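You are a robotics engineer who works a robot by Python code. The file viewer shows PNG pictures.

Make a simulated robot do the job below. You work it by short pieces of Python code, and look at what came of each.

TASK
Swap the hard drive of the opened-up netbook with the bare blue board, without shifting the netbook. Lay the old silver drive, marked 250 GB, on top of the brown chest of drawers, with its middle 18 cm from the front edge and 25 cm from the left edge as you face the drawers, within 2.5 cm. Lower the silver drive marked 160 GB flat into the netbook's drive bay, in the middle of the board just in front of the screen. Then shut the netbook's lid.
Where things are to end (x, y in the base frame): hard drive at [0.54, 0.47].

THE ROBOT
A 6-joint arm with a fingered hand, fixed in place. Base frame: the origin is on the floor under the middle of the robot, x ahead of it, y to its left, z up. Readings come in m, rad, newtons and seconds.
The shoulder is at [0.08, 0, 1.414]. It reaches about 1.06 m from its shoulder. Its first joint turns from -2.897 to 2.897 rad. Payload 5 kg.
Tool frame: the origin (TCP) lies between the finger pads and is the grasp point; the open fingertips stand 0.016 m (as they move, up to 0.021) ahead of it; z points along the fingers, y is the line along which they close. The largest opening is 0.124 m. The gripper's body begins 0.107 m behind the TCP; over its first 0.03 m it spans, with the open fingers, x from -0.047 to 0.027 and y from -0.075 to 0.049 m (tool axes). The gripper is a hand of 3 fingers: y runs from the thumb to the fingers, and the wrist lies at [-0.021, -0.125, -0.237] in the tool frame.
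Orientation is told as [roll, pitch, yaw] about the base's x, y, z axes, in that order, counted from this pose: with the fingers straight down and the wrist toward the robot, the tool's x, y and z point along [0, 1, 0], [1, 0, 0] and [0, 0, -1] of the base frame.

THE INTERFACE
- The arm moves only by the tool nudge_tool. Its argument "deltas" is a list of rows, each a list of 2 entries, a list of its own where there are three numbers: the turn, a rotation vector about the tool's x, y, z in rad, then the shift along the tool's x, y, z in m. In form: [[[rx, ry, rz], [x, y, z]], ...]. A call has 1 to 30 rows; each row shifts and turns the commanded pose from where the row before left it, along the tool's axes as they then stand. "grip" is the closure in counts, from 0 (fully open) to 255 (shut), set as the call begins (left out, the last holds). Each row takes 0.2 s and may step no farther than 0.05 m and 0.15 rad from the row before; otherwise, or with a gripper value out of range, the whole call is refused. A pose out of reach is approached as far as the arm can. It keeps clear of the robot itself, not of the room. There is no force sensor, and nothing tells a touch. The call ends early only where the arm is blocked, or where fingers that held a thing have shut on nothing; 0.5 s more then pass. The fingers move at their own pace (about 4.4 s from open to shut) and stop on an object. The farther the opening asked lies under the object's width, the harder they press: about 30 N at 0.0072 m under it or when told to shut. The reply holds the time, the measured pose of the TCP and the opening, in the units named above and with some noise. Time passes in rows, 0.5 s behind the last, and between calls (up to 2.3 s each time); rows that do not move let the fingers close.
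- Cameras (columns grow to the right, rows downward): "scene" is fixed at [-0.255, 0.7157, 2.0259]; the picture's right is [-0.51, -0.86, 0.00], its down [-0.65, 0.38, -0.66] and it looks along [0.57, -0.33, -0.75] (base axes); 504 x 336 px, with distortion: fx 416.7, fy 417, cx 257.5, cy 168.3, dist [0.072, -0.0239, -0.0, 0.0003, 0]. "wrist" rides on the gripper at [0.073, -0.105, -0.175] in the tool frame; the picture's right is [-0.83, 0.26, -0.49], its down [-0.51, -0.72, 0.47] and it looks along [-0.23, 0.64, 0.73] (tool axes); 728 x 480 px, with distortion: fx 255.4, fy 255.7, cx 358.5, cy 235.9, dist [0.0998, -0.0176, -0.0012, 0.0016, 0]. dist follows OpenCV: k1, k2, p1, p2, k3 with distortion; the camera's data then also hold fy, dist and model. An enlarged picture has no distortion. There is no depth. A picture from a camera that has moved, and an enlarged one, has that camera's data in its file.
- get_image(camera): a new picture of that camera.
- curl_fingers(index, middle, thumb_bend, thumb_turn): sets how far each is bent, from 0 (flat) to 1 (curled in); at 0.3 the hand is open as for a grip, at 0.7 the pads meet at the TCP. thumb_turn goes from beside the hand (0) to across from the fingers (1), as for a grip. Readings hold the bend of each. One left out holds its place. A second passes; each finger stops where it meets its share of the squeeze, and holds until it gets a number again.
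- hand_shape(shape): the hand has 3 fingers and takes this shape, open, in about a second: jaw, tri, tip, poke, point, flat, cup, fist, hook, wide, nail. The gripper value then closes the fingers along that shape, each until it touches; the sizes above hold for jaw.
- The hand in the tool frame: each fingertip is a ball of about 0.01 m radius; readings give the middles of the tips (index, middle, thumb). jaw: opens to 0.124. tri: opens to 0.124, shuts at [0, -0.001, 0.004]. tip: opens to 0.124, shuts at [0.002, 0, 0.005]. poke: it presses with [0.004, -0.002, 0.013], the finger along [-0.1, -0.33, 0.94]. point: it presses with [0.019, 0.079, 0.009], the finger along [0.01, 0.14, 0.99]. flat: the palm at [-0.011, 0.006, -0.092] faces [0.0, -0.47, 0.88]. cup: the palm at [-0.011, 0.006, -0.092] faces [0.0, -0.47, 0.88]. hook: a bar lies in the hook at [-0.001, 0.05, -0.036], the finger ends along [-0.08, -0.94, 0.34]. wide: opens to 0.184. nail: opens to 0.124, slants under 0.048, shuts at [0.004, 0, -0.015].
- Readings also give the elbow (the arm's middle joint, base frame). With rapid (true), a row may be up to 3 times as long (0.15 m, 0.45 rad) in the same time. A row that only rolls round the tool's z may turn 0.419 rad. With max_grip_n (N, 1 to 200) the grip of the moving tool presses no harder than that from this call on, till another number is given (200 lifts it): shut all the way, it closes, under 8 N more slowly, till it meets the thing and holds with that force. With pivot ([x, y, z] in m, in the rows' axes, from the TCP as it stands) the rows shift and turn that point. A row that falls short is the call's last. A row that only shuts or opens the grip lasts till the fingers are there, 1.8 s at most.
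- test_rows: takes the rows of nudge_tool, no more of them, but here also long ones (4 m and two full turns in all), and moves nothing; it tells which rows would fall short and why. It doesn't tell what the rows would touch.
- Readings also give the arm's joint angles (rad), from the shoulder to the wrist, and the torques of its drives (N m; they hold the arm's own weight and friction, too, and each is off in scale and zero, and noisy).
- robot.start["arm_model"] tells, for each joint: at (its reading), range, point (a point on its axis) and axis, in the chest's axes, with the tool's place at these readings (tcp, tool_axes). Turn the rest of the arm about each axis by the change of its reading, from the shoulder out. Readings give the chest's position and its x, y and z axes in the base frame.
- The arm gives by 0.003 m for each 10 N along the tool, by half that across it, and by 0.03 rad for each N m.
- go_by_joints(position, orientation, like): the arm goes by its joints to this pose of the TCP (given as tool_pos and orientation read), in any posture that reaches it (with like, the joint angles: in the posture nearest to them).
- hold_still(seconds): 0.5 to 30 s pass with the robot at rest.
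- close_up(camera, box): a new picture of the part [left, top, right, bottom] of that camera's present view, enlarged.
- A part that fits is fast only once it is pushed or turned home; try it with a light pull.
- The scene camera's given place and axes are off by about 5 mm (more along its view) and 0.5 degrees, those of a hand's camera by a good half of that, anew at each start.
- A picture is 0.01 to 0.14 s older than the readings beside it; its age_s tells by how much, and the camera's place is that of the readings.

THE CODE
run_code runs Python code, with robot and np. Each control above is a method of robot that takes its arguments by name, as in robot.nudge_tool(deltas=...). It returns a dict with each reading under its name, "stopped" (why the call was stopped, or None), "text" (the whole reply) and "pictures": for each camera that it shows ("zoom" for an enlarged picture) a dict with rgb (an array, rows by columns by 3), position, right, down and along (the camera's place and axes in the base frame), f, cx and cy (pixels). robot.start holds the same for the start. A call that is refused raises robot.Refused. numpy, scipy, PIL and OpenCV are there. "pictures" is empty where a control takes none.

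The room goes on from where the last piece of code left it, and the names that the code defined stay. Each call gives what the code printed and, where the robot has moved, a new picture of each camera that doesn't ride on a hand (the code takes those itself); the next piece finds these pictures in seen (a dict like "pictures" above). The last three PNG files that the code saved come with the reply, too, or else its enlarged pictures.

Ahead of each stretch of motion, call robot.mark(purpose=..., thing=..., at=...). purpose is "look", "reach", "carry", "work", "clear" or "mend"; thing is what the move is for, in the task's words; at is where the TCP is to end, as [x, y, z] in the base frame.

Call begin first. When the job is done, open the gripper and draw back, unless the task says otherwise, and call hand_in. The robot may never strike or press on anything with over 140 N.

Request:
begin()

```text
The code runs in /workdir/runs/start0.
time_s: 0.0
tool_pos: [0.7328, -0.1334, 1.2097]
orientation: [-0.001, 0.0, -0.001]
opening: 0.1236
shape: jaw
bend: [0.3, 0.3, 0.3, 0.97]
fingertips: [[0.0088, 0.0701, 0.0035], [-0.0157, 0.0714, 0.0047], [0.0, -0.072, 0.0023]]
joint angles: [0.286, 0.801, 0.0, 1.796, 0.185, -1.967, -0.159]
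joint torques: [0.95, 19.95, -1.92, 9.9, 0.31, 0.96, -0.05]
elbow: [0.3949, -0.0915, 1.1559]
chest position: [-0.0013, -0.0002, 1.4133]
chest axes: [[1.0, 0.0, 0.0], [0.0, 1.0, 0.0], [0.0, 0.0, 1.0]]
at 0 s; pictures: scene
```

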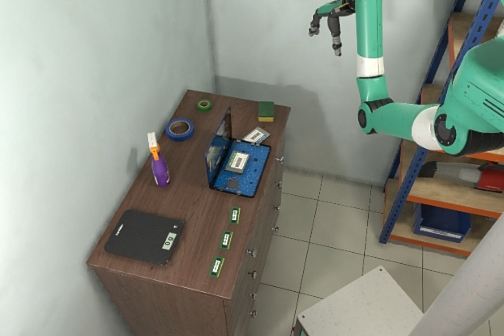

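```python
print(robot.start.keys())
print(robot.start['arm_model'])
print({k:v for k,v in robot.start['pictures']['scene'].items() if k!='rgb'})
from PIL import Image
def save(p,name,scale=1):
    im=Image.fromarray(p['rgb'])
    if scale!=1: im=im.resize((int(im.width*scale),int(im.height*scale)),Image.LANCZOS)
    im.save(name)
r=robot.close_up(camera='scene',box=[190,95,310,205])
z1=r['pictures']['zoom']; print({k:v for k,v in z1.items() if k!='rgb'}, z1['rgb'].shape)
save(z1,'z1.png')
r=robot.close_up(camera='scene',box=[70,70,330,336])
z2=r['pictures']['zoom']; save(z2,'z2.png')
r=robot.get_image(camera='wrist')
w0=r['pictures']['wrist']; save(w0,'w0.png');print({k:v for k,v in w0.items() if k!='rgb'})
```

```text
dict_keys(['stopped', 'text', 'time_s', 'tool_pos', 'orientation', 'opening', 'shape', 'bend', 'fingertips', 'joint angles', 'joint torques', 'elbow', 'chest position', 'chest axes', 'pictures', 'arm_model'])
{'at': [0.28588, 0.80163, 0.0, 1.79664, 0.18483, -1.96611, -0.15865], 'range': [[-2.86234, 2.86234], [-1.15192, 2.16421], [0.0, 0.0], [0.03491, 2.56563], [-2.86234, 2.86234], [-2.00713, 0.95993], [-3.00197, 3.00197]], 'point': [[0.0799, 0.0, 0.1069], [0.08, 0.0, 0.0002], [0.1658, -0.0252, -0.0864], [0.3925, -0.0918, -0.26], [0.4834, -0.1186, -0.1796], [0.6075, -0.155, 0.0346], [0.6496, -0.155, -0.0213]], 'axis': [[0.0, 0.0, -1.0], [-0.282, -0.9594, 0.0], [0.0, 0.0, 0.0], [-0.282, -0.9594, 0.0], [0.4959, -0.1458, 0.856], [-0.1262, -0.9874, -0.095], [0.6019, -0.0001, -0.7986]], 'slides': [False, False, False, False, False, False, False], 'tcp': [0.7323, -0.1337, -0.2029], 'tool_axes': [[0.0001, 1.0, 0.0], [1.0, -0.0001, 0.0001], [0.0001, 0.0, -1.0]]}
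{'position': array([-0.255 ,  0.7157,  2.0259]), 'right': array([-0.5065, -0.8622,  0.    ]), 'down': array([-0.6507,  0.3823, -0.6561]), 'along': array([ 0.5657, -0.3324, -0.7546]), 'f': 416.7, 'cx': 257.5, 'cy': 168.3, 'fy': 417.0, 'dist': array([ 0.072 , -0.0239, -0.    ,  0.0003,  0.    ]), 'model': 'radial', 'age_s': 0.132}
{'position': array([-0.255 ,  0.7157,  2.0259]), 'right': array([-0.5065, -0.8622,  0.    ]), 'down': array([-0.6507,  0.3823, -0.6561]), 'along': array([ 0.5657, -0.3324, -0.7546]), 'f': 1259.8, 'cx': 274.5, 'cy': 220.9, 'age_s': 0.132} (332, 504, 3)
{'position': array([ 0.6264, -0.0621,  1.3859]), 'right': array([ 0.2606, -0.8303,  0.4925]), 'down': array([-0.7225, -0.5061, -0.471 ]), 'along': array([ 0.6404, -0.2331, -0.7318]), 'f': 255.4, 'cx': 358.5, 'cy': 235.9, 'fy': 255.7, 'dist': array([ 0.0998, -0.0176, -0.0012,  0.0016,  0.    ]), 'model': 'radial', 'age_s': 0.111}
at 0 s; pictures: z1.png, z2.png, w0.png
```

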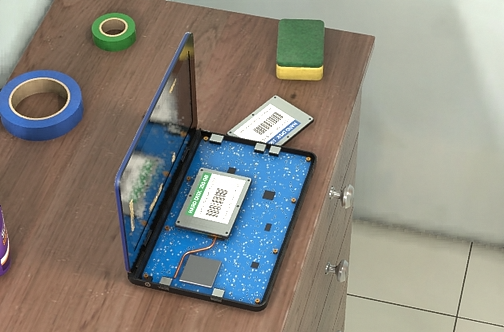

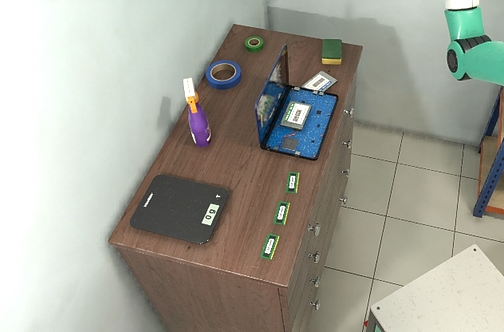

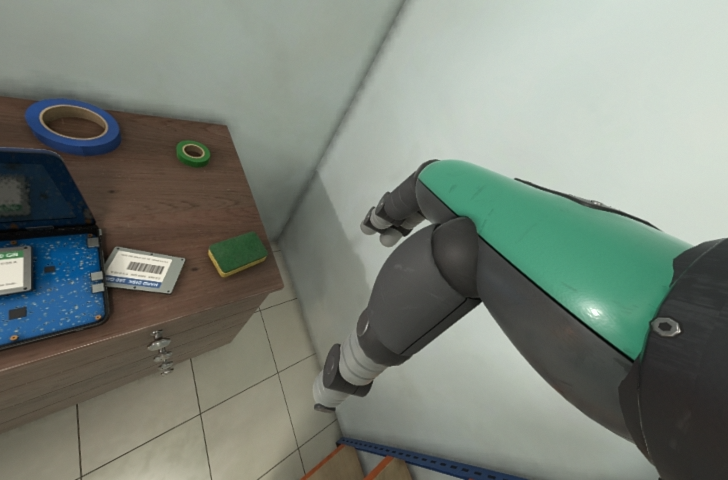

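```python
import cv2
def ray(p,u,v):
    K=np.array([[p['f'],0,p['cx']],[0,p.get('fy',p['f']),p['cy']],[0,0,1]])
    d=p.get('dist',None)
    if d is None: x,y=(u-p['cx'])/p['f'],(v-p['cy'])/p.get('fy',p['f'])
    else:
        x,y=cv2.undistortPointsIter(np.array([[[u,v]]],float),K,np.array(d,float),None,None,(3,100,1e-9))[0,0]
    w=x*np.array(p['right'])+y*np.array(p['down'])+np.array(p['along'])
    return np.array(p['position']),w/np.linalg.norm(w)
def onz(p,u,v,z):
    o,d=ray(p,u,v); return o+d*(z-o[2])/d[2]
def proj(p,X):
    X=np.atleast_2d(X)-np.array(p['position'])
    c=np.stack([X@np.array(p['right']),X@np.array(p['down']),X@np.array(p['along'])],1)
    K=np.array([[p['f'],0,p['cx']],[0,p.get('fy',p['f']),p['cy']],[0,0,1]])
    d=np.array(p.get('dist',np.zeros(5)),float)
    return cv2.projectPoints(c,np.zeros(3),np.zeros(3),K,d)[0][:,0]
def tri(*obs):
    A=np.zeros((3,3));b=np.zeros(3);rs=[]
    for p,u,v in obs:
        o,d=ray(p,u,v);M=np.eye(3)-np.outer(d,d);A+=M;b+=M@o;rs.append((o,M))
    X=np.linalg.solve(A,b)
    return X,[float(np.linalg.norm(M@(X-o))) for o,M in rs]
def zoom(cam,box,name=None,scale=1):
    p=robot.close_up(camera=cam,box=[int(b) for b in box])['pictures']['zoom']
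    if name: save(p,name,scale)
    return p
np.set_printoptions(precision=4,suppress=True)
s1=zoom('scene',[200,120,284,200],'s1.png',2)
w1=zoom('wrist',[0,200,200,350],'w1.png',1.5)
print(s1['rgb'].shape,w1['rgb'].shape)
print({k:v for k,v in w1.items() if k!='rgb'})
```

```text
(332, 504, 3) (479, 728, 3)
{'position': array([ 0.6264, -0.0621,  1.3859]), 'right': array([ 0.2606, -0.8303,  0.4925]), 'down': array([-0.7225, -0.5061, -0.471 ]), 'along': array([ 0.6404, -0.2331, -0.7318]), 'f': 851.0, 'cx': 1155.3, 'cy': 115.1, 'age_s': 0.111}
at 0 s; pictures: s1.png, w1.png
```

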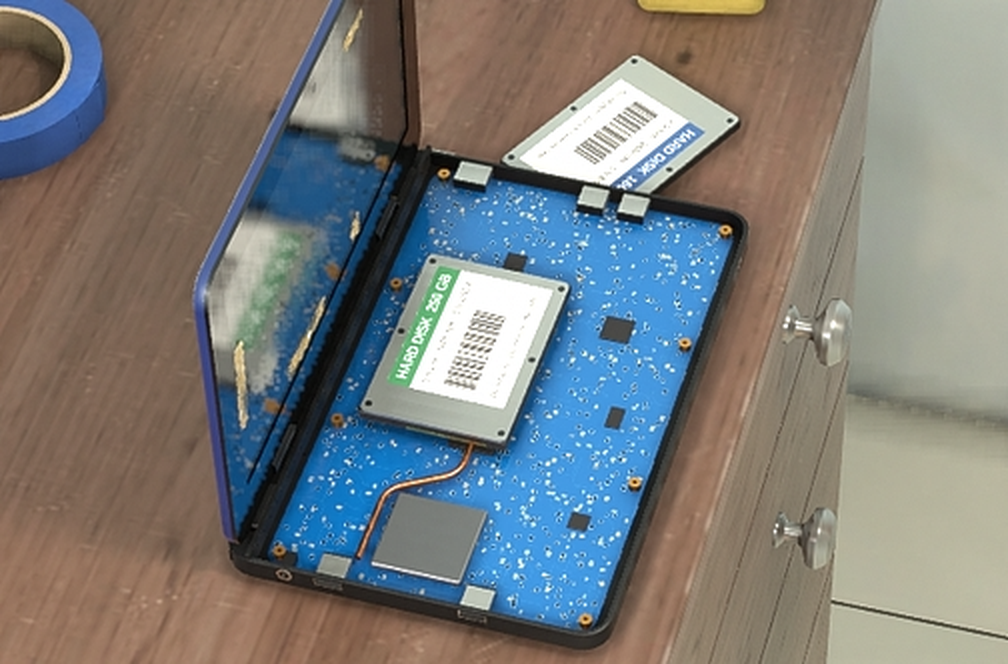

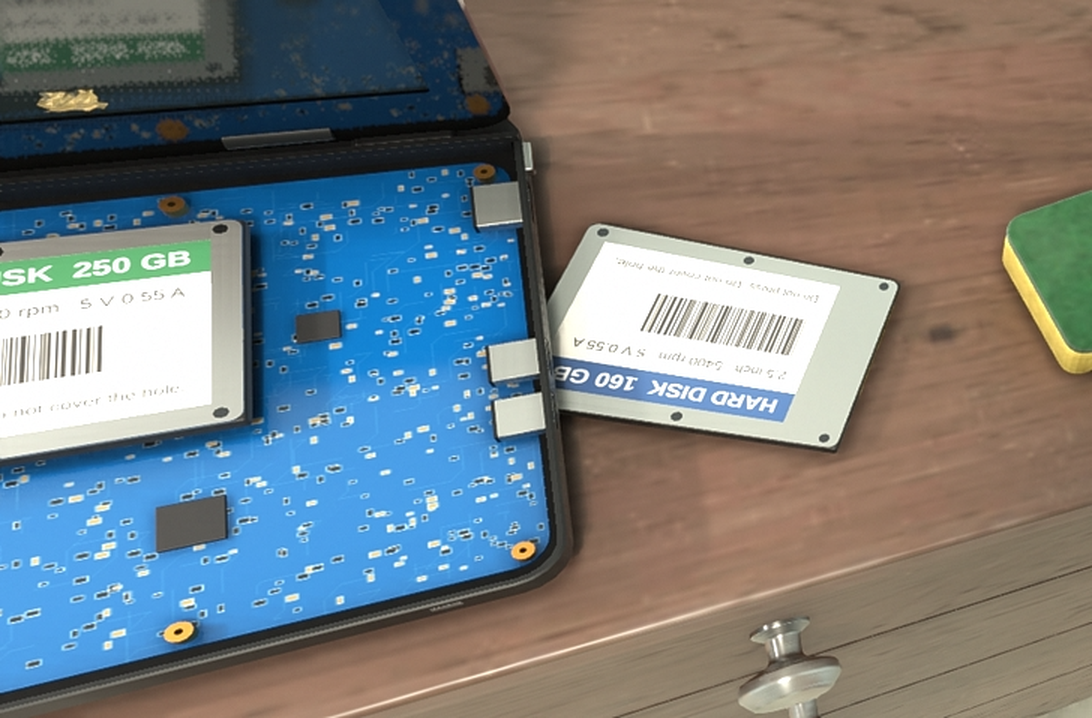

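```python
def S(p,u,v,s): return (p,(u+.5)/s-.5,(v+.5)/s-.5)
pairs={'old BR':((432,260),(220,229)),'old FR':((560,289),(221,413)),'new1':((634,61),(884,286)),'new2':((730,123),(824,438)),'new3':((511,157),(603,232)),'new m1':((573,108),(748,260)),'new m2':((668,170),(677,416)),
'so BR':((443,174),(484,172)),'so FR':((725,231),(524,550)),'so F2':((684,344),(178,631)),'so B2':((396,283),(173,204))}
P={}
for k,(a,b) in pairs.items():
    P[k],e=tri(S(s1,*a,2),S(w1,*b,1.5));print(k,P[k],np.round(e,4))
sc=robot.start['pictures']['scene']
print('corner back right',tri((sc,188,90),(w0,227,125)))
print('corner front right',tri((sc,291,107),(w0,283,287)))
s2=zoom('scene',[215,140,265,185],'s2.png',2)
s3=zoom('scene',[190,100,260,200],'s3.png',2)
w2=zoom('wrist',[0,90,300,380],'w2.png',1.5)
```

```text
old BR [0.7488 0.2329 0.8479] [0.0021 0.0021]
old FR [0.7029 0.1904 0.8478] [0.0018 0.0018]
new1 [0.8296 0.0763 0.8348] [0.0017 0.0017]
new2 [0.77   0.0572 0.8331] [0.0011 0.0011]
new3 [0.8027 0.1614 0.8334] [0.0018 0.0018]
new m1 [0.816  0.119  0.8345] [0.0018 0.0018]
new m2 [0.7569 0.0998 0.8331] [0.0017 0.0017]
so BR [0.8012 0.1992 0.842 ] [0.002 0.002]
so FR [0.7004 0.1026 0.8431] [0.0012 0.0012]
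so F2 [0.6503 0.1554 0.841 ] [0.0011 0.0011]
so B2 [0.7513 0.2514 0.8401] [0.0017 0.0017]
corner back right (array([1.2129, 0.2196, 0.8232]), [0.0002144733183491597, 0.00021447331834924886])
corner front right (array([ 0.8668, -0.1128,  0.8347]), [0.001001429761709291, 0.001001429761709072])
at 0 s; pictures: s2.png, s3.png, w2.png
```

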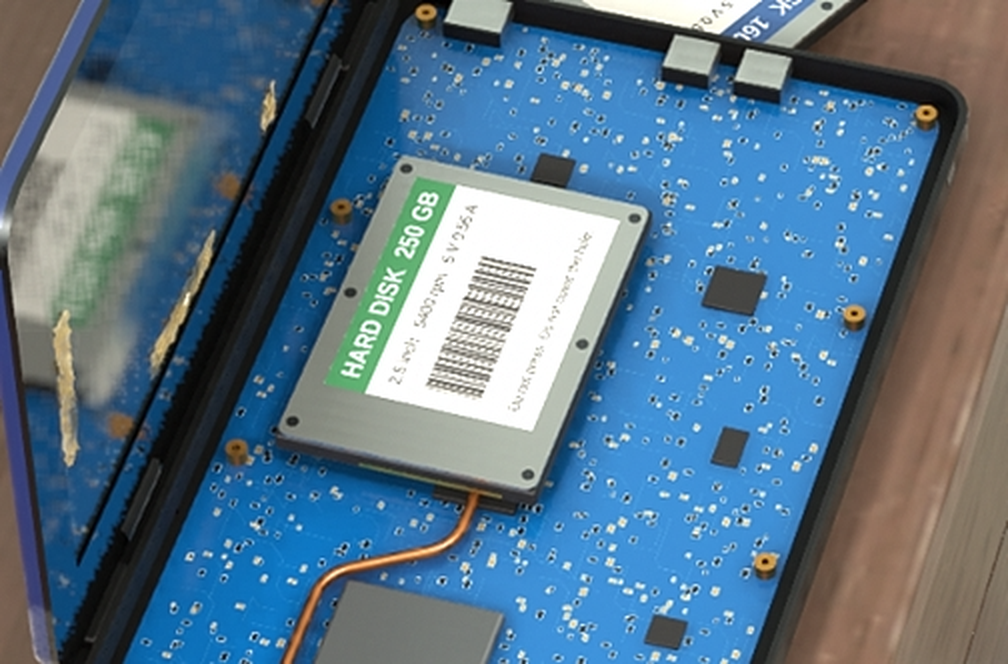

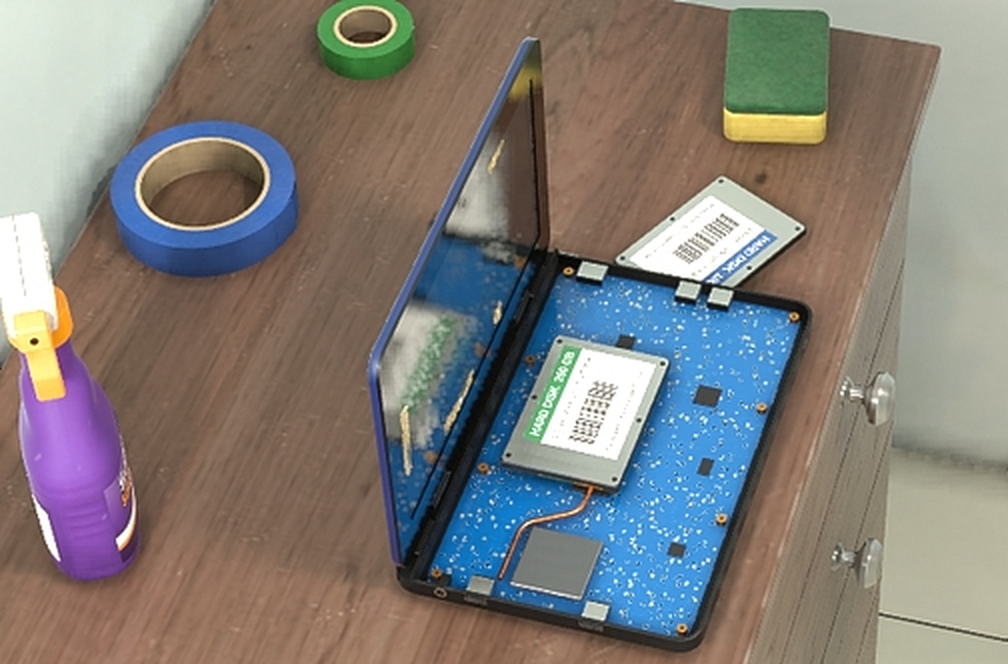

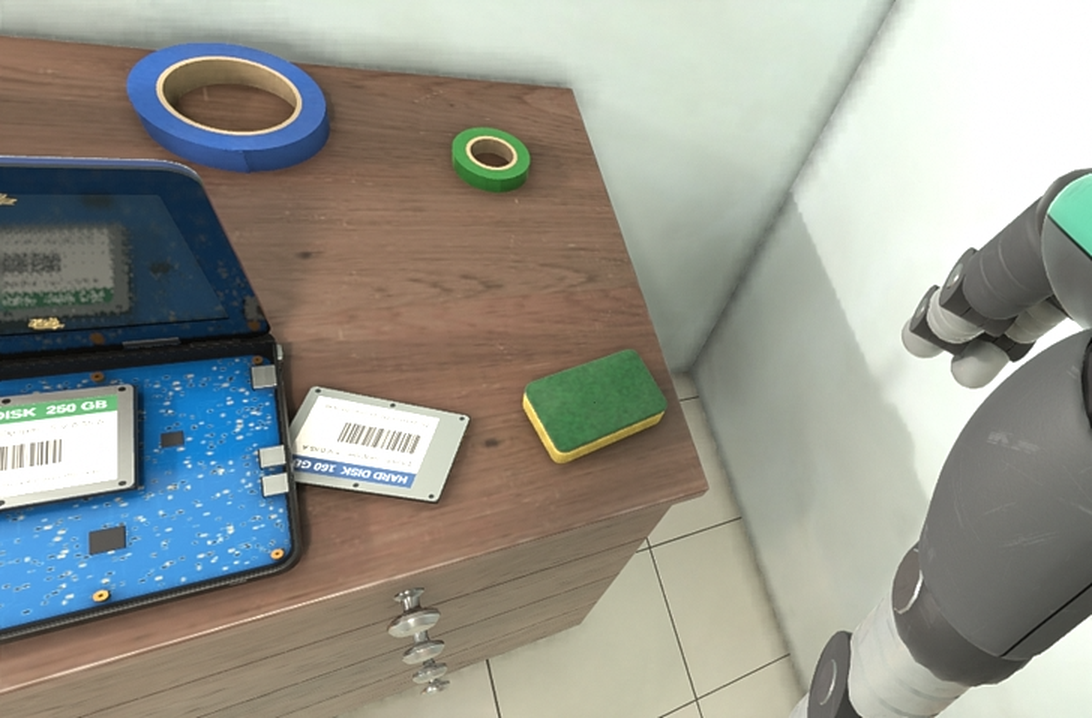

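```python
print('knot',tri(S(s1,684,58,2),S(w1,942,332,1.5)))
print('corner FR',tri(S(s3,940,46,2),S(w2,707,490,1.5)))
w3=zoom('wrist',[70,230,190,310],'w3.png',1.5)
s4=zoom('scene',[236,120,278,156],'s4.png',2)
s5=zoom('scene',[200,168,262,208],'s5.png',2)
```

```text
knot (array([0.8255, 0.0499, 0.8279]), [0.0012726894739371489, 0.0012726894739370762])
corner FR (array([ 0.8689, -0.1134,  0.833 ]), [0.0019198483386359902, 0.0019198483386358301])
at 0 s; pictures: w3.png, s4.png, s5.png
```

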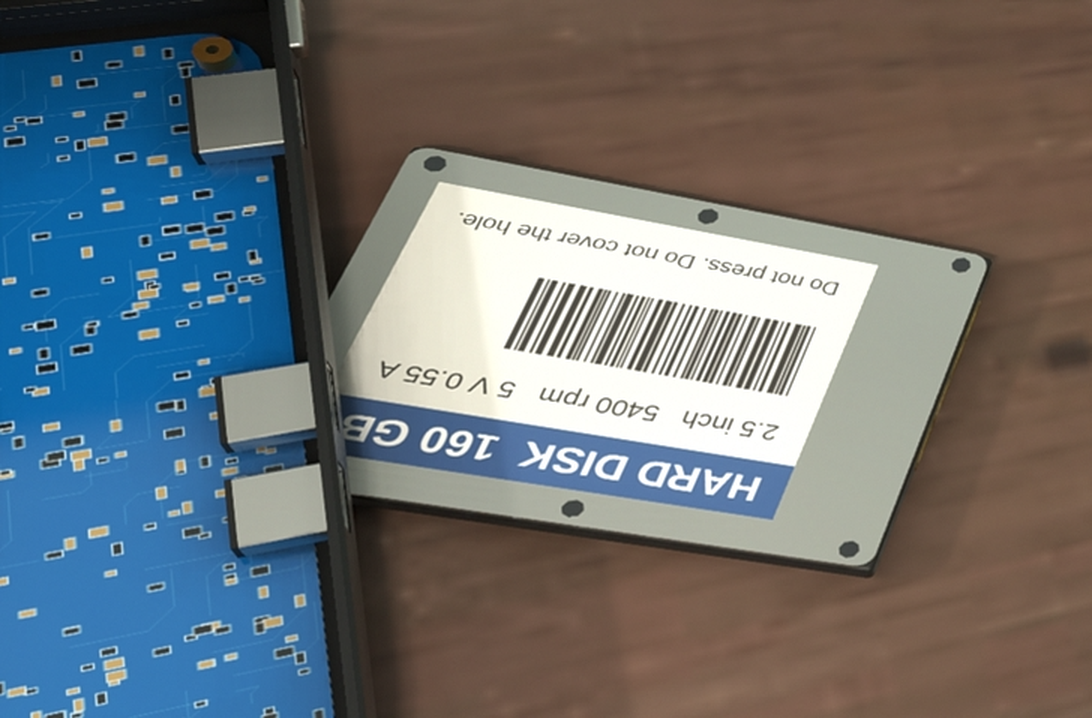

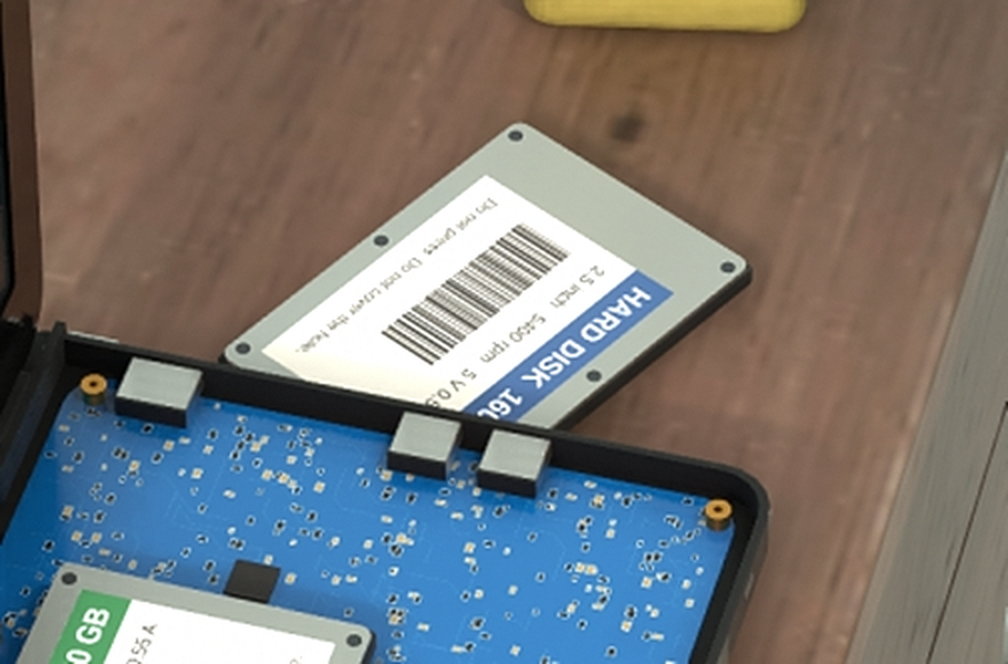

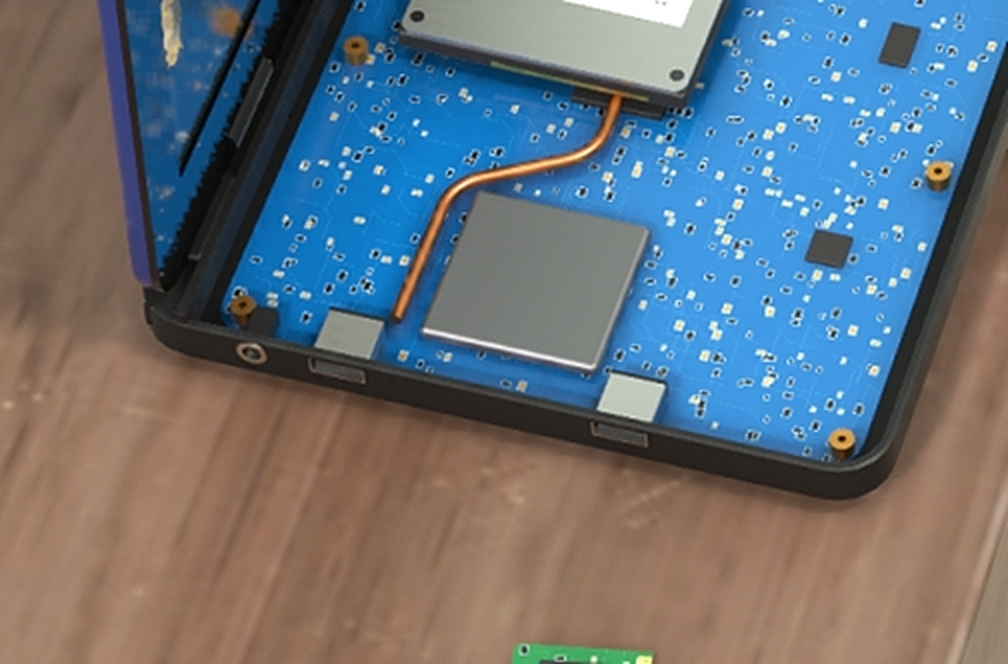

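```python
oldpx={'BR':(406,168),'FR':(635,218),'FL':(528,474),'BL':(292,421),'BM':(350,292),'FM':(582,344)}
O={k:onz(*S(s2,*v,2),0.8478) for k,v in oldpx.items()}
for k in O: print(k,O[k])
c_old=np.mean([O[k] for k in O],0);print('c',c_old, np.linalg.norm(O['BR']-O['BL']),np.linalg.norm(O['FR']-O['FL']),np.linalg.norm(O['BR']-O['FR']),np.linalg.norm(O['BL']-O['FL']))
newpx={'1':(515,135),'2':(728,267),'3':(243,348),'m1':(381,241),'m2':(594,376)}
neww={'1':(961,265),'2':(849,549),'3':(434,163),'m1':(708,216),'m2':(572,508)}
N={k:onz(*S(s4,*v,2),0.834) for k,v in newpx.items()}
Nw={k:onz(*S(w3,*v,1.5),0.834) for k,v in neww.items()}
for k in N: print(k,N[k],Nw[k],tri(S(s4,*newpx[k],2),S(w3,*neww[k],1.5))[0])
for D in (N,Nw): print(np.linalg.norm(D['1']-D['3']),np.linalg.norm(D['1']-D['2']))
def topview(p,z,x0,x1,y0,y1,res=0.001):
    xs=np.arange(x1,x0,-res);ys=np.arange(y1,y0,-res)
    X,Y=np.meshgrid(xs,ys,indexing='ij')
    uv=proj(p,np.stack([X.ravel(),Y.ravel(),np.full(X.size,z)],1)).reshape(X.shape+(2,)).astype(np.float32)
    im=cv2.remap(p['rgb'],uv[...,0],uv[...,1],cv2.INTER_CUBIC)
    return im,(lambda x,y:(int(round((y1-y)/res)),int(round((x1-x)/res))))
s6=zoom('scene',[80,130,300,310])
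im,f=topview(s6,0.827,0.15,1.0,-0.05,0.9)
cv2.circle(im,f(0.54,0.47),25,(255,0,0),1)
Image.fromarray(im).save('top.png')
for nm,uv in {'FL':(231,298),'BL':(87,263),'FR':(291,107),'BR':(188,90)}.items(): print(nm,onz(sc,*uv,0.827))
print('lid',tri(S(s3,532,40,2),S(w2,192,168,1.5)))
```

```text
BR [0.7505 0.2335 0.8478]
FR [0.7045 0.1904 0.8478]
FL [0.6417 0.2571 0.8478]
BL [0.6875 0.3002 0.8478]
BM [0.7191 0.2668 0.8478]
FM [0.673  0.2239 0.8478]
c [0.6961 0.2453 0.8478] 0.09177312820113201 0.09157247794611403 0.06307539903246857 0.06282989917839604
1 [0.8322 0.0764 0.834 ] [0.8281 0.0753 0.834 ] [0.8295 0.0762 0.8347]
2 [0.7719 0.0572 0.834 ] [0.7688 0.0561 0.834 ] [0.7699 0.057  0.8346]
3 [0.8041 0.162  0.834 ] [0.8008 0.16   0.834 ] [0.8025 0.1613 0.8336]
m1 [0.8179 0.1193 0.834 ] [0.8145 0.1176 0.834 ] [0.8161 0.1187 0.8338]
m2 [0.7578 0.1002 0.834 ] [0.7551 0.0985 0.834 ] [0.7564 0.0995 0.8339]
0.090102955185362 0.0633044388138841
0.08899951886724067 0.06234419217331493
FL [0.2418 0.5155 0.827 ]
BL [0.5753 0.8503 0.827 ]
FR [ 0.875  -0.1177  0.827 ]
BR [1.2087 0.2212 0.827 ]
lid (array([0.8164, 0.2064, 1.0151]), [0.0011332812338258195, 0.0011332812338258106])
at 0 s; pictures: top.png
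```

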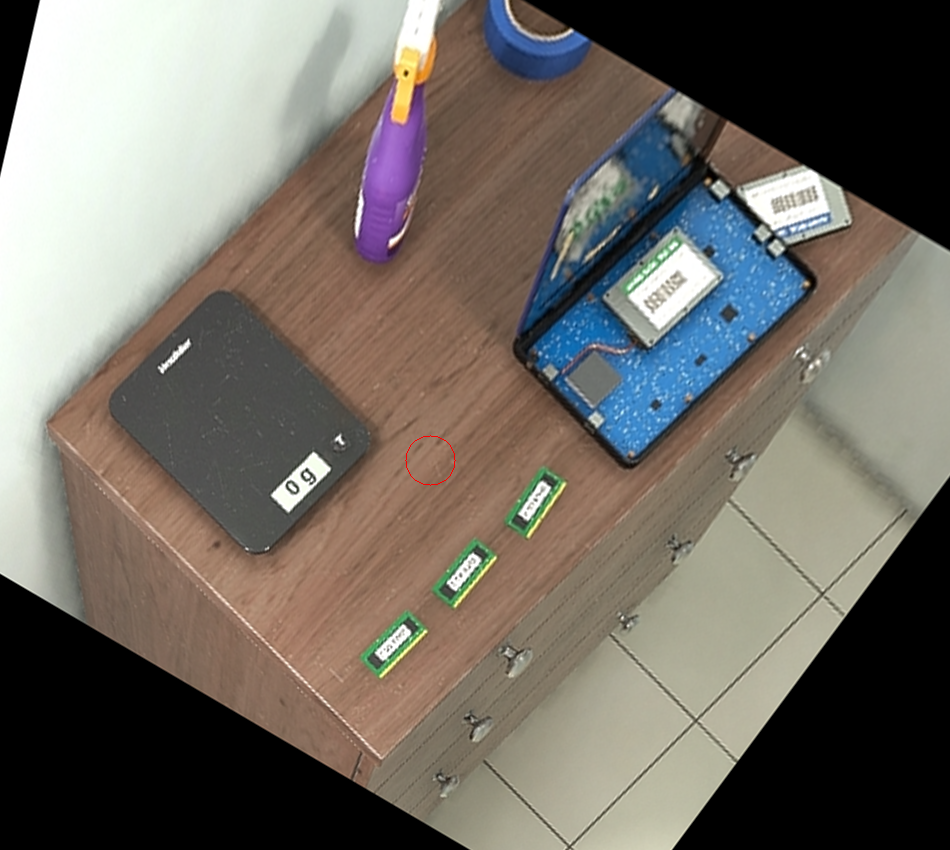

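```python
Bm,e=tri(S(s2,228,186,2),S(w1,172,129,1.5));B2,e2=tri(S(s2,341,207,2),S(w1,173,204,1.5))
print(Bm,e,B2,e2,Bm-B2)
uh=(O['BR']-O['BL'])+(O['FR']-O['FL']);uh/=np.linalg.norm(uh);vh=np.array([-uh[1],uh[0],0]);print(uh,vh,np.degrees(np.arctan2(vh[1],vh[0])))
def nb(X): d=np.array(X)-c_old; return np.array([d@uh,d@vh,X[2]])
print('mirror',nb((Bm+B2)/2),'B2',nb(B2),'lid top',nb([0.8164,0.2064,1.0151]))
for k,uv in {'soBL':(242,306),'soFL':(842,439),'soB3':(356,46),'soF3':(938,172)}.items(): print(k,nb(onz(*S(s5,*uv,2),0.842)),nb(onz(*S(s5,*uv,2),0.835)))
for k,uv in {'soBR':(93,384),'soFR':(718,510)}.items(): print(k,nb(onz(*S(s4,*uv,2),0.842)))
for k,uv in {'soB2':(341,207),'soF2':(853,315)}.items(): print(k,nb(onz(*S(s2,*uv,2),0.842)))
for k in N: print(k,nb(N[k]))
print('4',nb(N['2']+N['3']-N['1']))
s7=zoom('scene',[295,0,385,70],'s7.png',2)
s8=zoom('scene',[200,100,240,150],'s8.png',2)
s9=zoom('scene',[195,145,235,195],'s9.png',2)
```

```text
[0.773  0.2725 0.8384] [0.0030845111237449816, 0.003084511123744855] [0.7513 0.2513 0.8402] [0.0017262207091501404, 0.0017262207091501205] [ 0.0217  0.0212 -0.0018]
[ 0.686  -0.7276  0.    ] [0.7276 0.686  0.    ] 43.31218873010409
mirror [0.0333 0.0594 0.8393] B2 [0.0336 0.0443 0.8402] lid top [0.1109 0.0609 1.0151]
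soBL [-0.1329  0.0427  0.842 ] [-0.1278  0.0452  0.835 ]
soFL [-0.1311 -0.0965  0.842 ] [-0.126  -0.0949  0.835 ]
soB3 [-0.0535  0.0439  0.842 ] [-0.048   0.0463  0.835 ]
soF3 [-0.0522 -0.0954  0.842 ] [-0.0466 -0.0938  0.835 ]
soBR [0.1076 0.0467 0.842 ]
soFR [ 0.109  -0.0932  0.842 ]
soB2 [0.033  0.0454 0.842 ]
soF2 [ 0.0339 -0.0941  0.842 ]
1 [ 0.2163 -0.0168  0.834 ]
2 [ 0.1889 -0.0739  0.834 ]
3 [0.1347 0.0215 0.834 ]
m1 [0.1753 0.0022 0.834 ]
m2 [ 0.1479 -0.0547  0.834 ]
4 [ 0.1073 -0.0356  0.834 ]
at 0 s; pictures: s7.png, s8.png, s9.png
```

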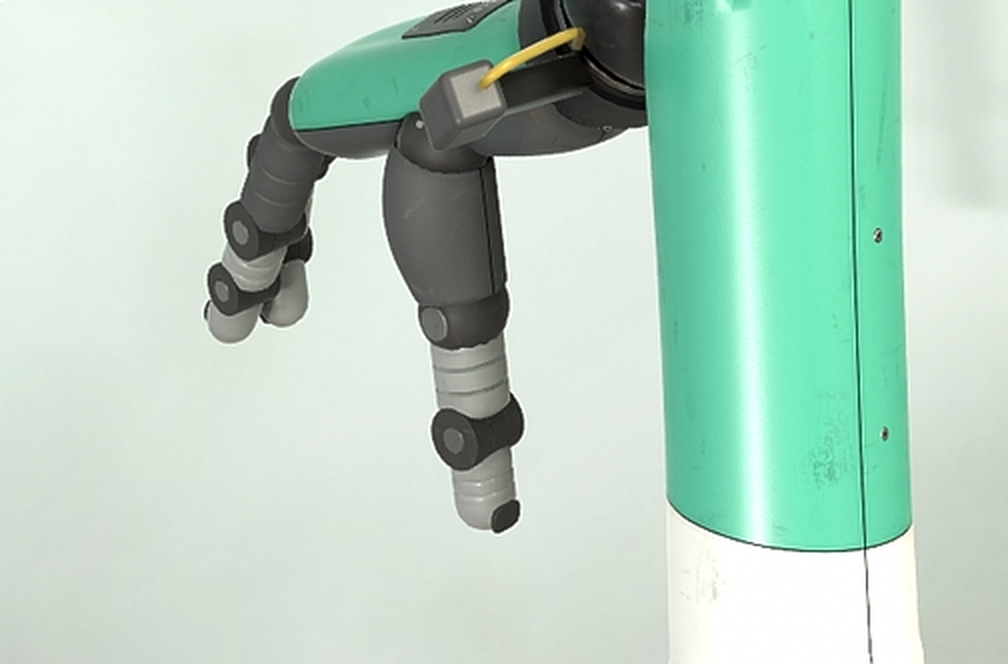

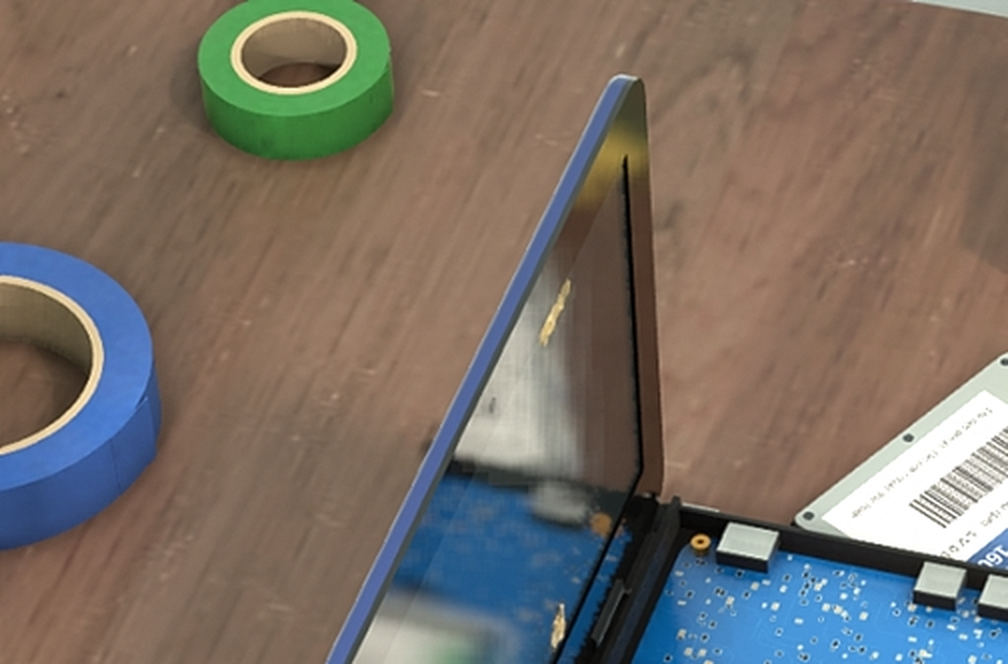

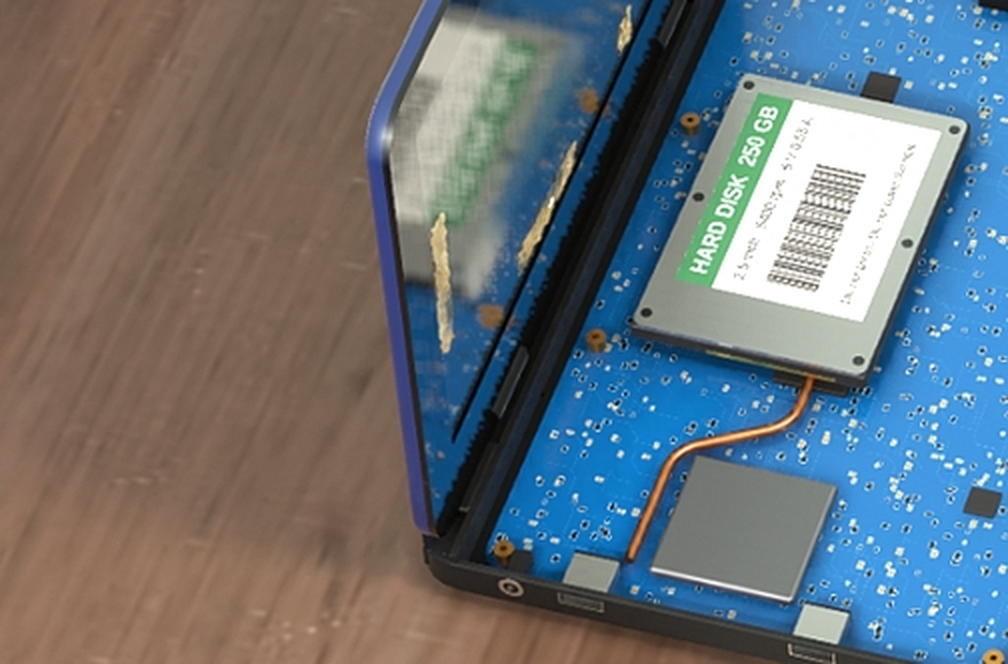

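```python
from scipy.spatial.transform import Rotation as Rot, Slerp
from scipy.optimize import least_squares
R0=np.array([[0,1,0],[1,0,0],[0,0,-1]],float).T
def Rof(o): return Rot.from_euler('xyz',o).as_matrix()@R0
def Oof(R): return Rot.from_matrix(R@R0.T).as_euler('xyz')
st=robot.start; p0=np.array(st['tool_pos']);Rs=Rof(st['orientation'])
def onx(p,u,v,xt,pos,R):
    o,d=ray(p,u,v);o=R.T@(o-pos);d=R.T@d
    return o+d*(xt-o[0])/d[0]
for k,(uv,xt) in {'PIP':((238,232),0.024),'DIP':((222,290),0.022),'tip':((232,320),0.009),'MCP':((300,105),0.015),'mtip':((284,303),-0.016),'ttip':((482,503),0),'tIP':((455,440),0.012),'tMCP':((434,324),0.014),'cam':((462,103),0.077)}.items():
    print(k,onx(*S(s7,*uv,2),xt,p0,Rs))
print(proj(s7,[p0+Rs@np.array(t) for t in st['fingertips']])*2)
am=st['arm_model'];chest=np.array([0,0,1.4133])
def fk(q):
    T=np.eye(4);pts=[]
    for i in range(7):
        a=np.array(am['axis'][i]);pt=np.array(am['point'][i])
        pts.append((T@np.r_[pt,1])[:3]+chest)
        if np.linalg.norm(a)<.5: continue
        Ri=Rot.from_rotvec(a/np.linalg.norm(a)*(q[i]-am['at'][i])).as_matrix()
        Ti=np.eye(4);Ti[:3,:3]=Ri;Ti[:3,3]=pt-Ri@pt;T=T@Ti
    return (T@np.r_[am['tcp'],1])[:3]+chest,T[:3,:3]@np.array(am['tool_axes']).T,pts
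idx=[0,1,3,4,5,6];lo=np.array(am['range'])[idx,0];hi=np.array(am['range'])[idx,1]
def ik(p,R,q0):
    def f(x):
        q=np.zeros(7);q[idx]=x;pp,RR,_=fk(q)
        return np.r_[pp-p,0.3*Rot.from_matrix(RR@R.T).as_rotvec()]
    s=least_squares(f,np.clip(np.array(q0)[idx],lo+1e-4,hi-1e-4),bounds=(lo,hi))
    q=np.zeros(7);q[idx]=s.x;return q,np.linalg.norm(s.fun)
q0=np.array(st['joint angles'])
for nm,p,y in [('bay w',[.696,.245,.855],43.3),('bay L',[.696,.245,.855],-46.7),('bay R',[.696,.245,.855],133.3),('new w',[.786,.109,.842],17.8),('new L',[.80,.08,.842],-72.2),('tgt L',[.54,.47,.842],-45),('tgt L2',[.54,.47,.842],-25),('tgt w',[.54,.47,.842],45)]:
    q,e=ik(np.array(p),Rof([0,0,np.radians(y)]),q0);print(nm,q,round(e,4),fk(q)[2][3],fk(q)[2][5])
w4=zoom('wrist',[290,140,530,430],'w4.png',1.5)
```

```text
PIP [ 0.024   0.0497 -0.0537]
DIP [ 0.022   0.058  -0.0258]
tip [ 0.009   0.0666 -0.005 ]
MCP [ 0.015   0.0342 -0.1071]
mtip [-0.016   0.0682 -0.0035]
ttip [ 0.     -0.0734 -0.0036]
tIP [ 0.012  -0.0677 -0.0298]
tMCP [ 0.014  -0.0502 -0.0663]
cam [ 0.077  -0.1189 -0.1968]
[[224.7357 334.8693]
 [275.9014 317.9897]
 [476.9503 514.5361]]
bay w [-0.2604  0.383   0.      1.4279  0.3071 -1.2405 -0.51  ] 0.0 [0.2653 0.0495 1.0434] [0.6198 0.1439 1.0925]
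bay L [-0.5576  0.5107  0.      1.2259 -0.6312 -1.5858  1.3134] 0.0 [0.2814 0.1257 1.0708] [0.5949 0.3212 1.0925]
bay R [-0.2314  1.064   0.      0.202   0.5474 -1.5916 -2.1733] 0.0124 [0.4518 0.0877 1.2467] [0.782  0.1655 1.0986]
new w [-0.0848  0.4781  0.      1.2437  0.1522 -1.0931 -0.252 ] 0.0 [0.3053 0.0192 1.0632] [0.6737 0.0506 1.0795]
new L [-0.2828  0.8045  0.      0.6702 -0.6488 -1.4774  1.6064] 0.0 [0.3934 0.0912 1.1542] [0.7416 0.1923 1.0795]
tgt L [-0.9895  0.6431  0.      0.9655 -0.6389 -1.7235  1.7118] 0.0 [0.2339 0.2346 1.1051] [0.4367 0.5432 1.0795]
tgt L2 [-0.9794  0.5074  0.      1.1961 -0.6369 -1.5844  1.3674] 0.0 [0.2116 0.1963 1.07  ] [0.4179 0.5035 1.0795]
tgt w [-0.7584  0.3145  0.      1.4944  0.0176 -1.1635 -0.0286] 0.0 [0.2004 0.1143 1.0311] [0.4668 0.3667 1.0795]
at 0 s; pictures: w4.png
```

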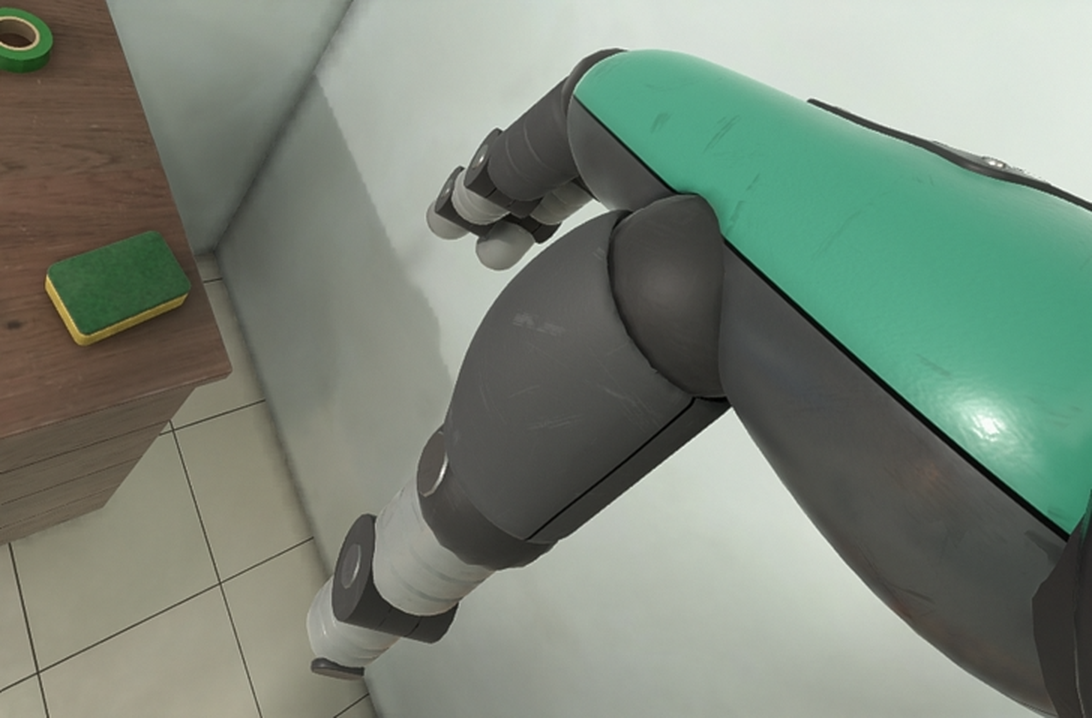

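```python
cmd={'p':p0.copy(),'R':Rof([0,0,0])}
def pose(yaw,tilt=0,pitch=0):
    # yaw about z (deg); tilt about tool y (top of the hand leans to tool -x); pitch about tool x (+ lowers the thumb)
    return Rof([0,0,np.radians(yaw)])@Rot.from_rotvec([0,np.radians(tilt),0]).as_matrix()@Rot.from_rotvec([-np.radians(pitch),0,0]).as_matrix()
def plan(wps,step=0.035,rstep=0.11,ease=True,nmin=1,smooth=0.0):
    ps=[cmd['p']]+[np.array(w[0],float) for w in wps];Rl=[cmd['R']]
    for w in wps: Rl.append(Rl[-1] if w[1] is None else w[1])
    L=[max(np.linalg.norm(ps[i+1]-ps[i])/step,Rot.from_matrix(Rl[i].T@Rl[i+1]).magnitude()/rstep,1e-6) for i in range(len(wps))]
    s=np.r_[0,np.cumsum(L)];n=max(nmin,int(np.ceil(s[-1]+(1.4 if ease and s[-1]>1 else 0))))
    w=np.ones(n)
    if ease and n>=3: w[0]=w[-1]=0.45
    if ease and n>=5: w[1]=w[-2]=0.85
    t=np.minimum(np.r_[0,np.cumsum(w)]/w.sum()*s[-1],s[-1])
    sl=Slerp(s,Rot.from_matrix(np.array(Rl)));ps=np.array(ps)
    PP=np.stack([np.interp(t,s,ps[:,k]) for k in range(3)],1);RR=sl(t).as_matrix()
    if smooth and n>2: PP[1:-1]=(1-2*smooth)*PP[1:-1]+smooth*(PP[:-2]+PP[2:])
    return PP,RR
def rows_of(PP,RR):
    return [[Rot.from_matrix(RR[i].T@RR[i+1]).as_rotvec().tolist(),(RR[i].T@(PP[i+1]-PP[i])).tolist()] for i in range(len(PP)-1)]
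def show(r):
    Rm=Rof(r['orientation'])
    print('t',r['time_s'],'pos',r['tool_pos'],'err',np.array(r['tool_pos'])-cmd['p'],'roterr',Rot.from_matrix(cmd['R'].T@Rm).as_rotvec(),'open',r['opening'],'stopped',r['stopped'])
    print('  tips',r['fingertips'],'bend',r['bend'],'\n  q',r['joint angles'],'tau',r['joint torques'])
def run(PP,RR,extra=0,**kw):
    global last
    rows=rows_of(PP,RR)+[[[0,0,0],[0,0,0]]]*extra
    last=robot.nudge_tool(deltas=rows,**kw)
    cmd['p']=PP[-1].copy();cmd['R']=RR[-1].copy();show(last);return last
def go(wps,step=0.035,rstep=0.11,ease=True,nmin=1,smooth=0.0,extra=0,**kw):
    return run(*plan(wps,step,rstep,ease,nmin,smooth),extra=extra,**kw)
def W(u,v,z): X=c_old+u*uh+v*vh;X[2]=z;return X
Rt=pose(-46.7,12);print(Rt, nb(W(0,0,.85)+Rt@np.array([0.073,-0.105,-0.175])))
print(pose(0,0,5)@np.array([0,-0.07,0]))
PP,RR=plan([(W(0,-0.015,0.94),Rt)])
print(len(PP),robot.test_rows(deltas=rows_of(PP,RR))['text'])
s10=zoom('scene',[325,0,355,22],'s10.png',2)
for k,uv in {'sp1':(524,403),'sp2':(556,463),'sp3':(665,420)}.items(): print(k,nb(onz(*S(w2,*uv,1.5),0.827)))
for z in (1.005,1.012,1.02): print(z,nb(onz(*S(s9,400,80,2),z)),nb(onz(*S(s9,445,0,2),z)),nb(onz(*S(s8,355,663,2),z)),nb(onz(*S(s8,620,103,2),z)))
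```

```text
[[ 0.7119  0.6858  0.1513]
 [ 0.6708 -0.7278  0.1426]
 [ 0.2079  0.     -0.9781]] [-0.105   0.035   1.0364]
[-0.0697  0.     -0.0061]
16 every row is in reach
fingertips at the last pose, as now bent (base frame): [[0.74, 0.19, 0.939], [0.723, 0.172, 0.933], [0.636, 0.288, 0.939]]
sp1 [ 0.2584 -0.0117  0.827 ]
sp2 [ 0.2709 -0.0681  0.827 ]
sp3 [ 0.364  -0.0486  0.827 ]
1.005 [-0.116   0.0633  1.005 ] [-0.0863  0.0622  1.005 ] [-0.1099  0.0597  1.005 ] [0.1129 0.0649 1.005 ]
1.012 [-0.122   0.0603  1.012 ] [-0.0925  0.0593  1.012 ] [-0.116   0.0568  1.012 ] [0.1053 0.0619 1.012 ]
1.02 [-0.1289  0.0569  1.02  ] [-0.0996  0.0559  1.02  ] [-0.1229  0.0534  1.02  ] [0.0966 0.0585 1.02  ]
at 0 s; pictures: scene, s10.png
```

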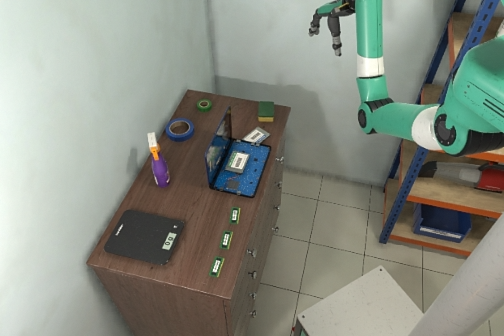

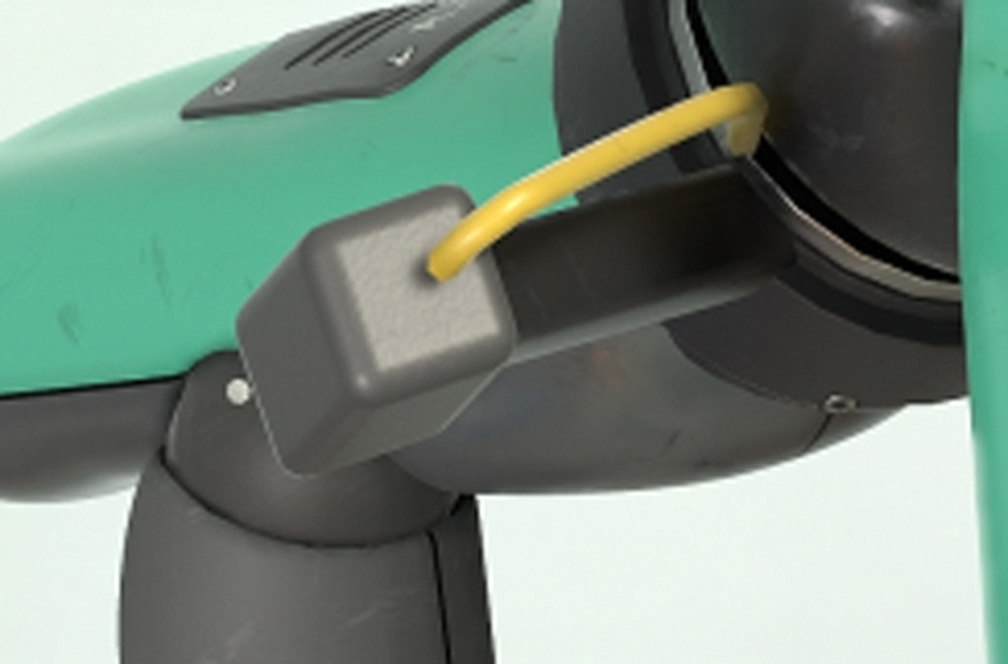

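```python
robot.mark(purpose='reach',thing='old silver drive marked 250 GB',at=[0.692,0.242,0.851])
Rg=pose(-46.7+6,3,1)
hov=W(0,-0.005,0.93)
A=p0+(hov-p0)*0.62
RA=Slerp([0,1],Rot.from_matrix([cmd['R'],Rg]))(0.62).as_matrix()
go([(A,RA)],step=0.045)
wA=robot.get_image(camera='wrist')['pictures']['wrist'];save(wA,'wA.png',1.5)
def boxof(p,pts,m=15):
    uv=proj(p,np.array(pts));h,w=p['rgb'].shape[:2]
    return [max(0,uv[:,0].min()-m),max(0,uv[:,1].min()-m),min(w,uv[:,0].max()+m),min(h,uv[:,1].max()+m)]
wA1=zoom('wrist',boxof(wA,[W(-.06,.05,.84),W(.12,.05,.84),W(.12,-.1,.84),W(-.06,-.1,.84)]),'wA1.png',1.5)
wA2=zoom('wrist',boxof(wA,[W(.1,.05,.84),W(.22,.02,.84),W(.2,-.1,.84),W(.1,-.1,.84)]),'wA2.png',1.5)
```

```text
t 2.1 pos [0.7082, 0.0999, 1.0383] err [0.0004 0.0006 0.002 ] roterr [-0.0027 -0.0021  0.0001] open 0.1236 stopped None
  tips [[0.0088, 0.0701, 0.0035], [-0.0157, 0.0714, 0.0047], [0.0, -0.072, 0.0023]] bend [0.3, 0.3, 0.3, 0.97] 
  q [-0.253, 0.447, 0.0, 1.852, -0.391, -1.733, 0.527] tau [1.43, 15.7, -1.68, 11.99, -0.74, 0.92, -0.13]
at 2 s; pictures: scene, wA.png, wA1.png, wA2.png
```

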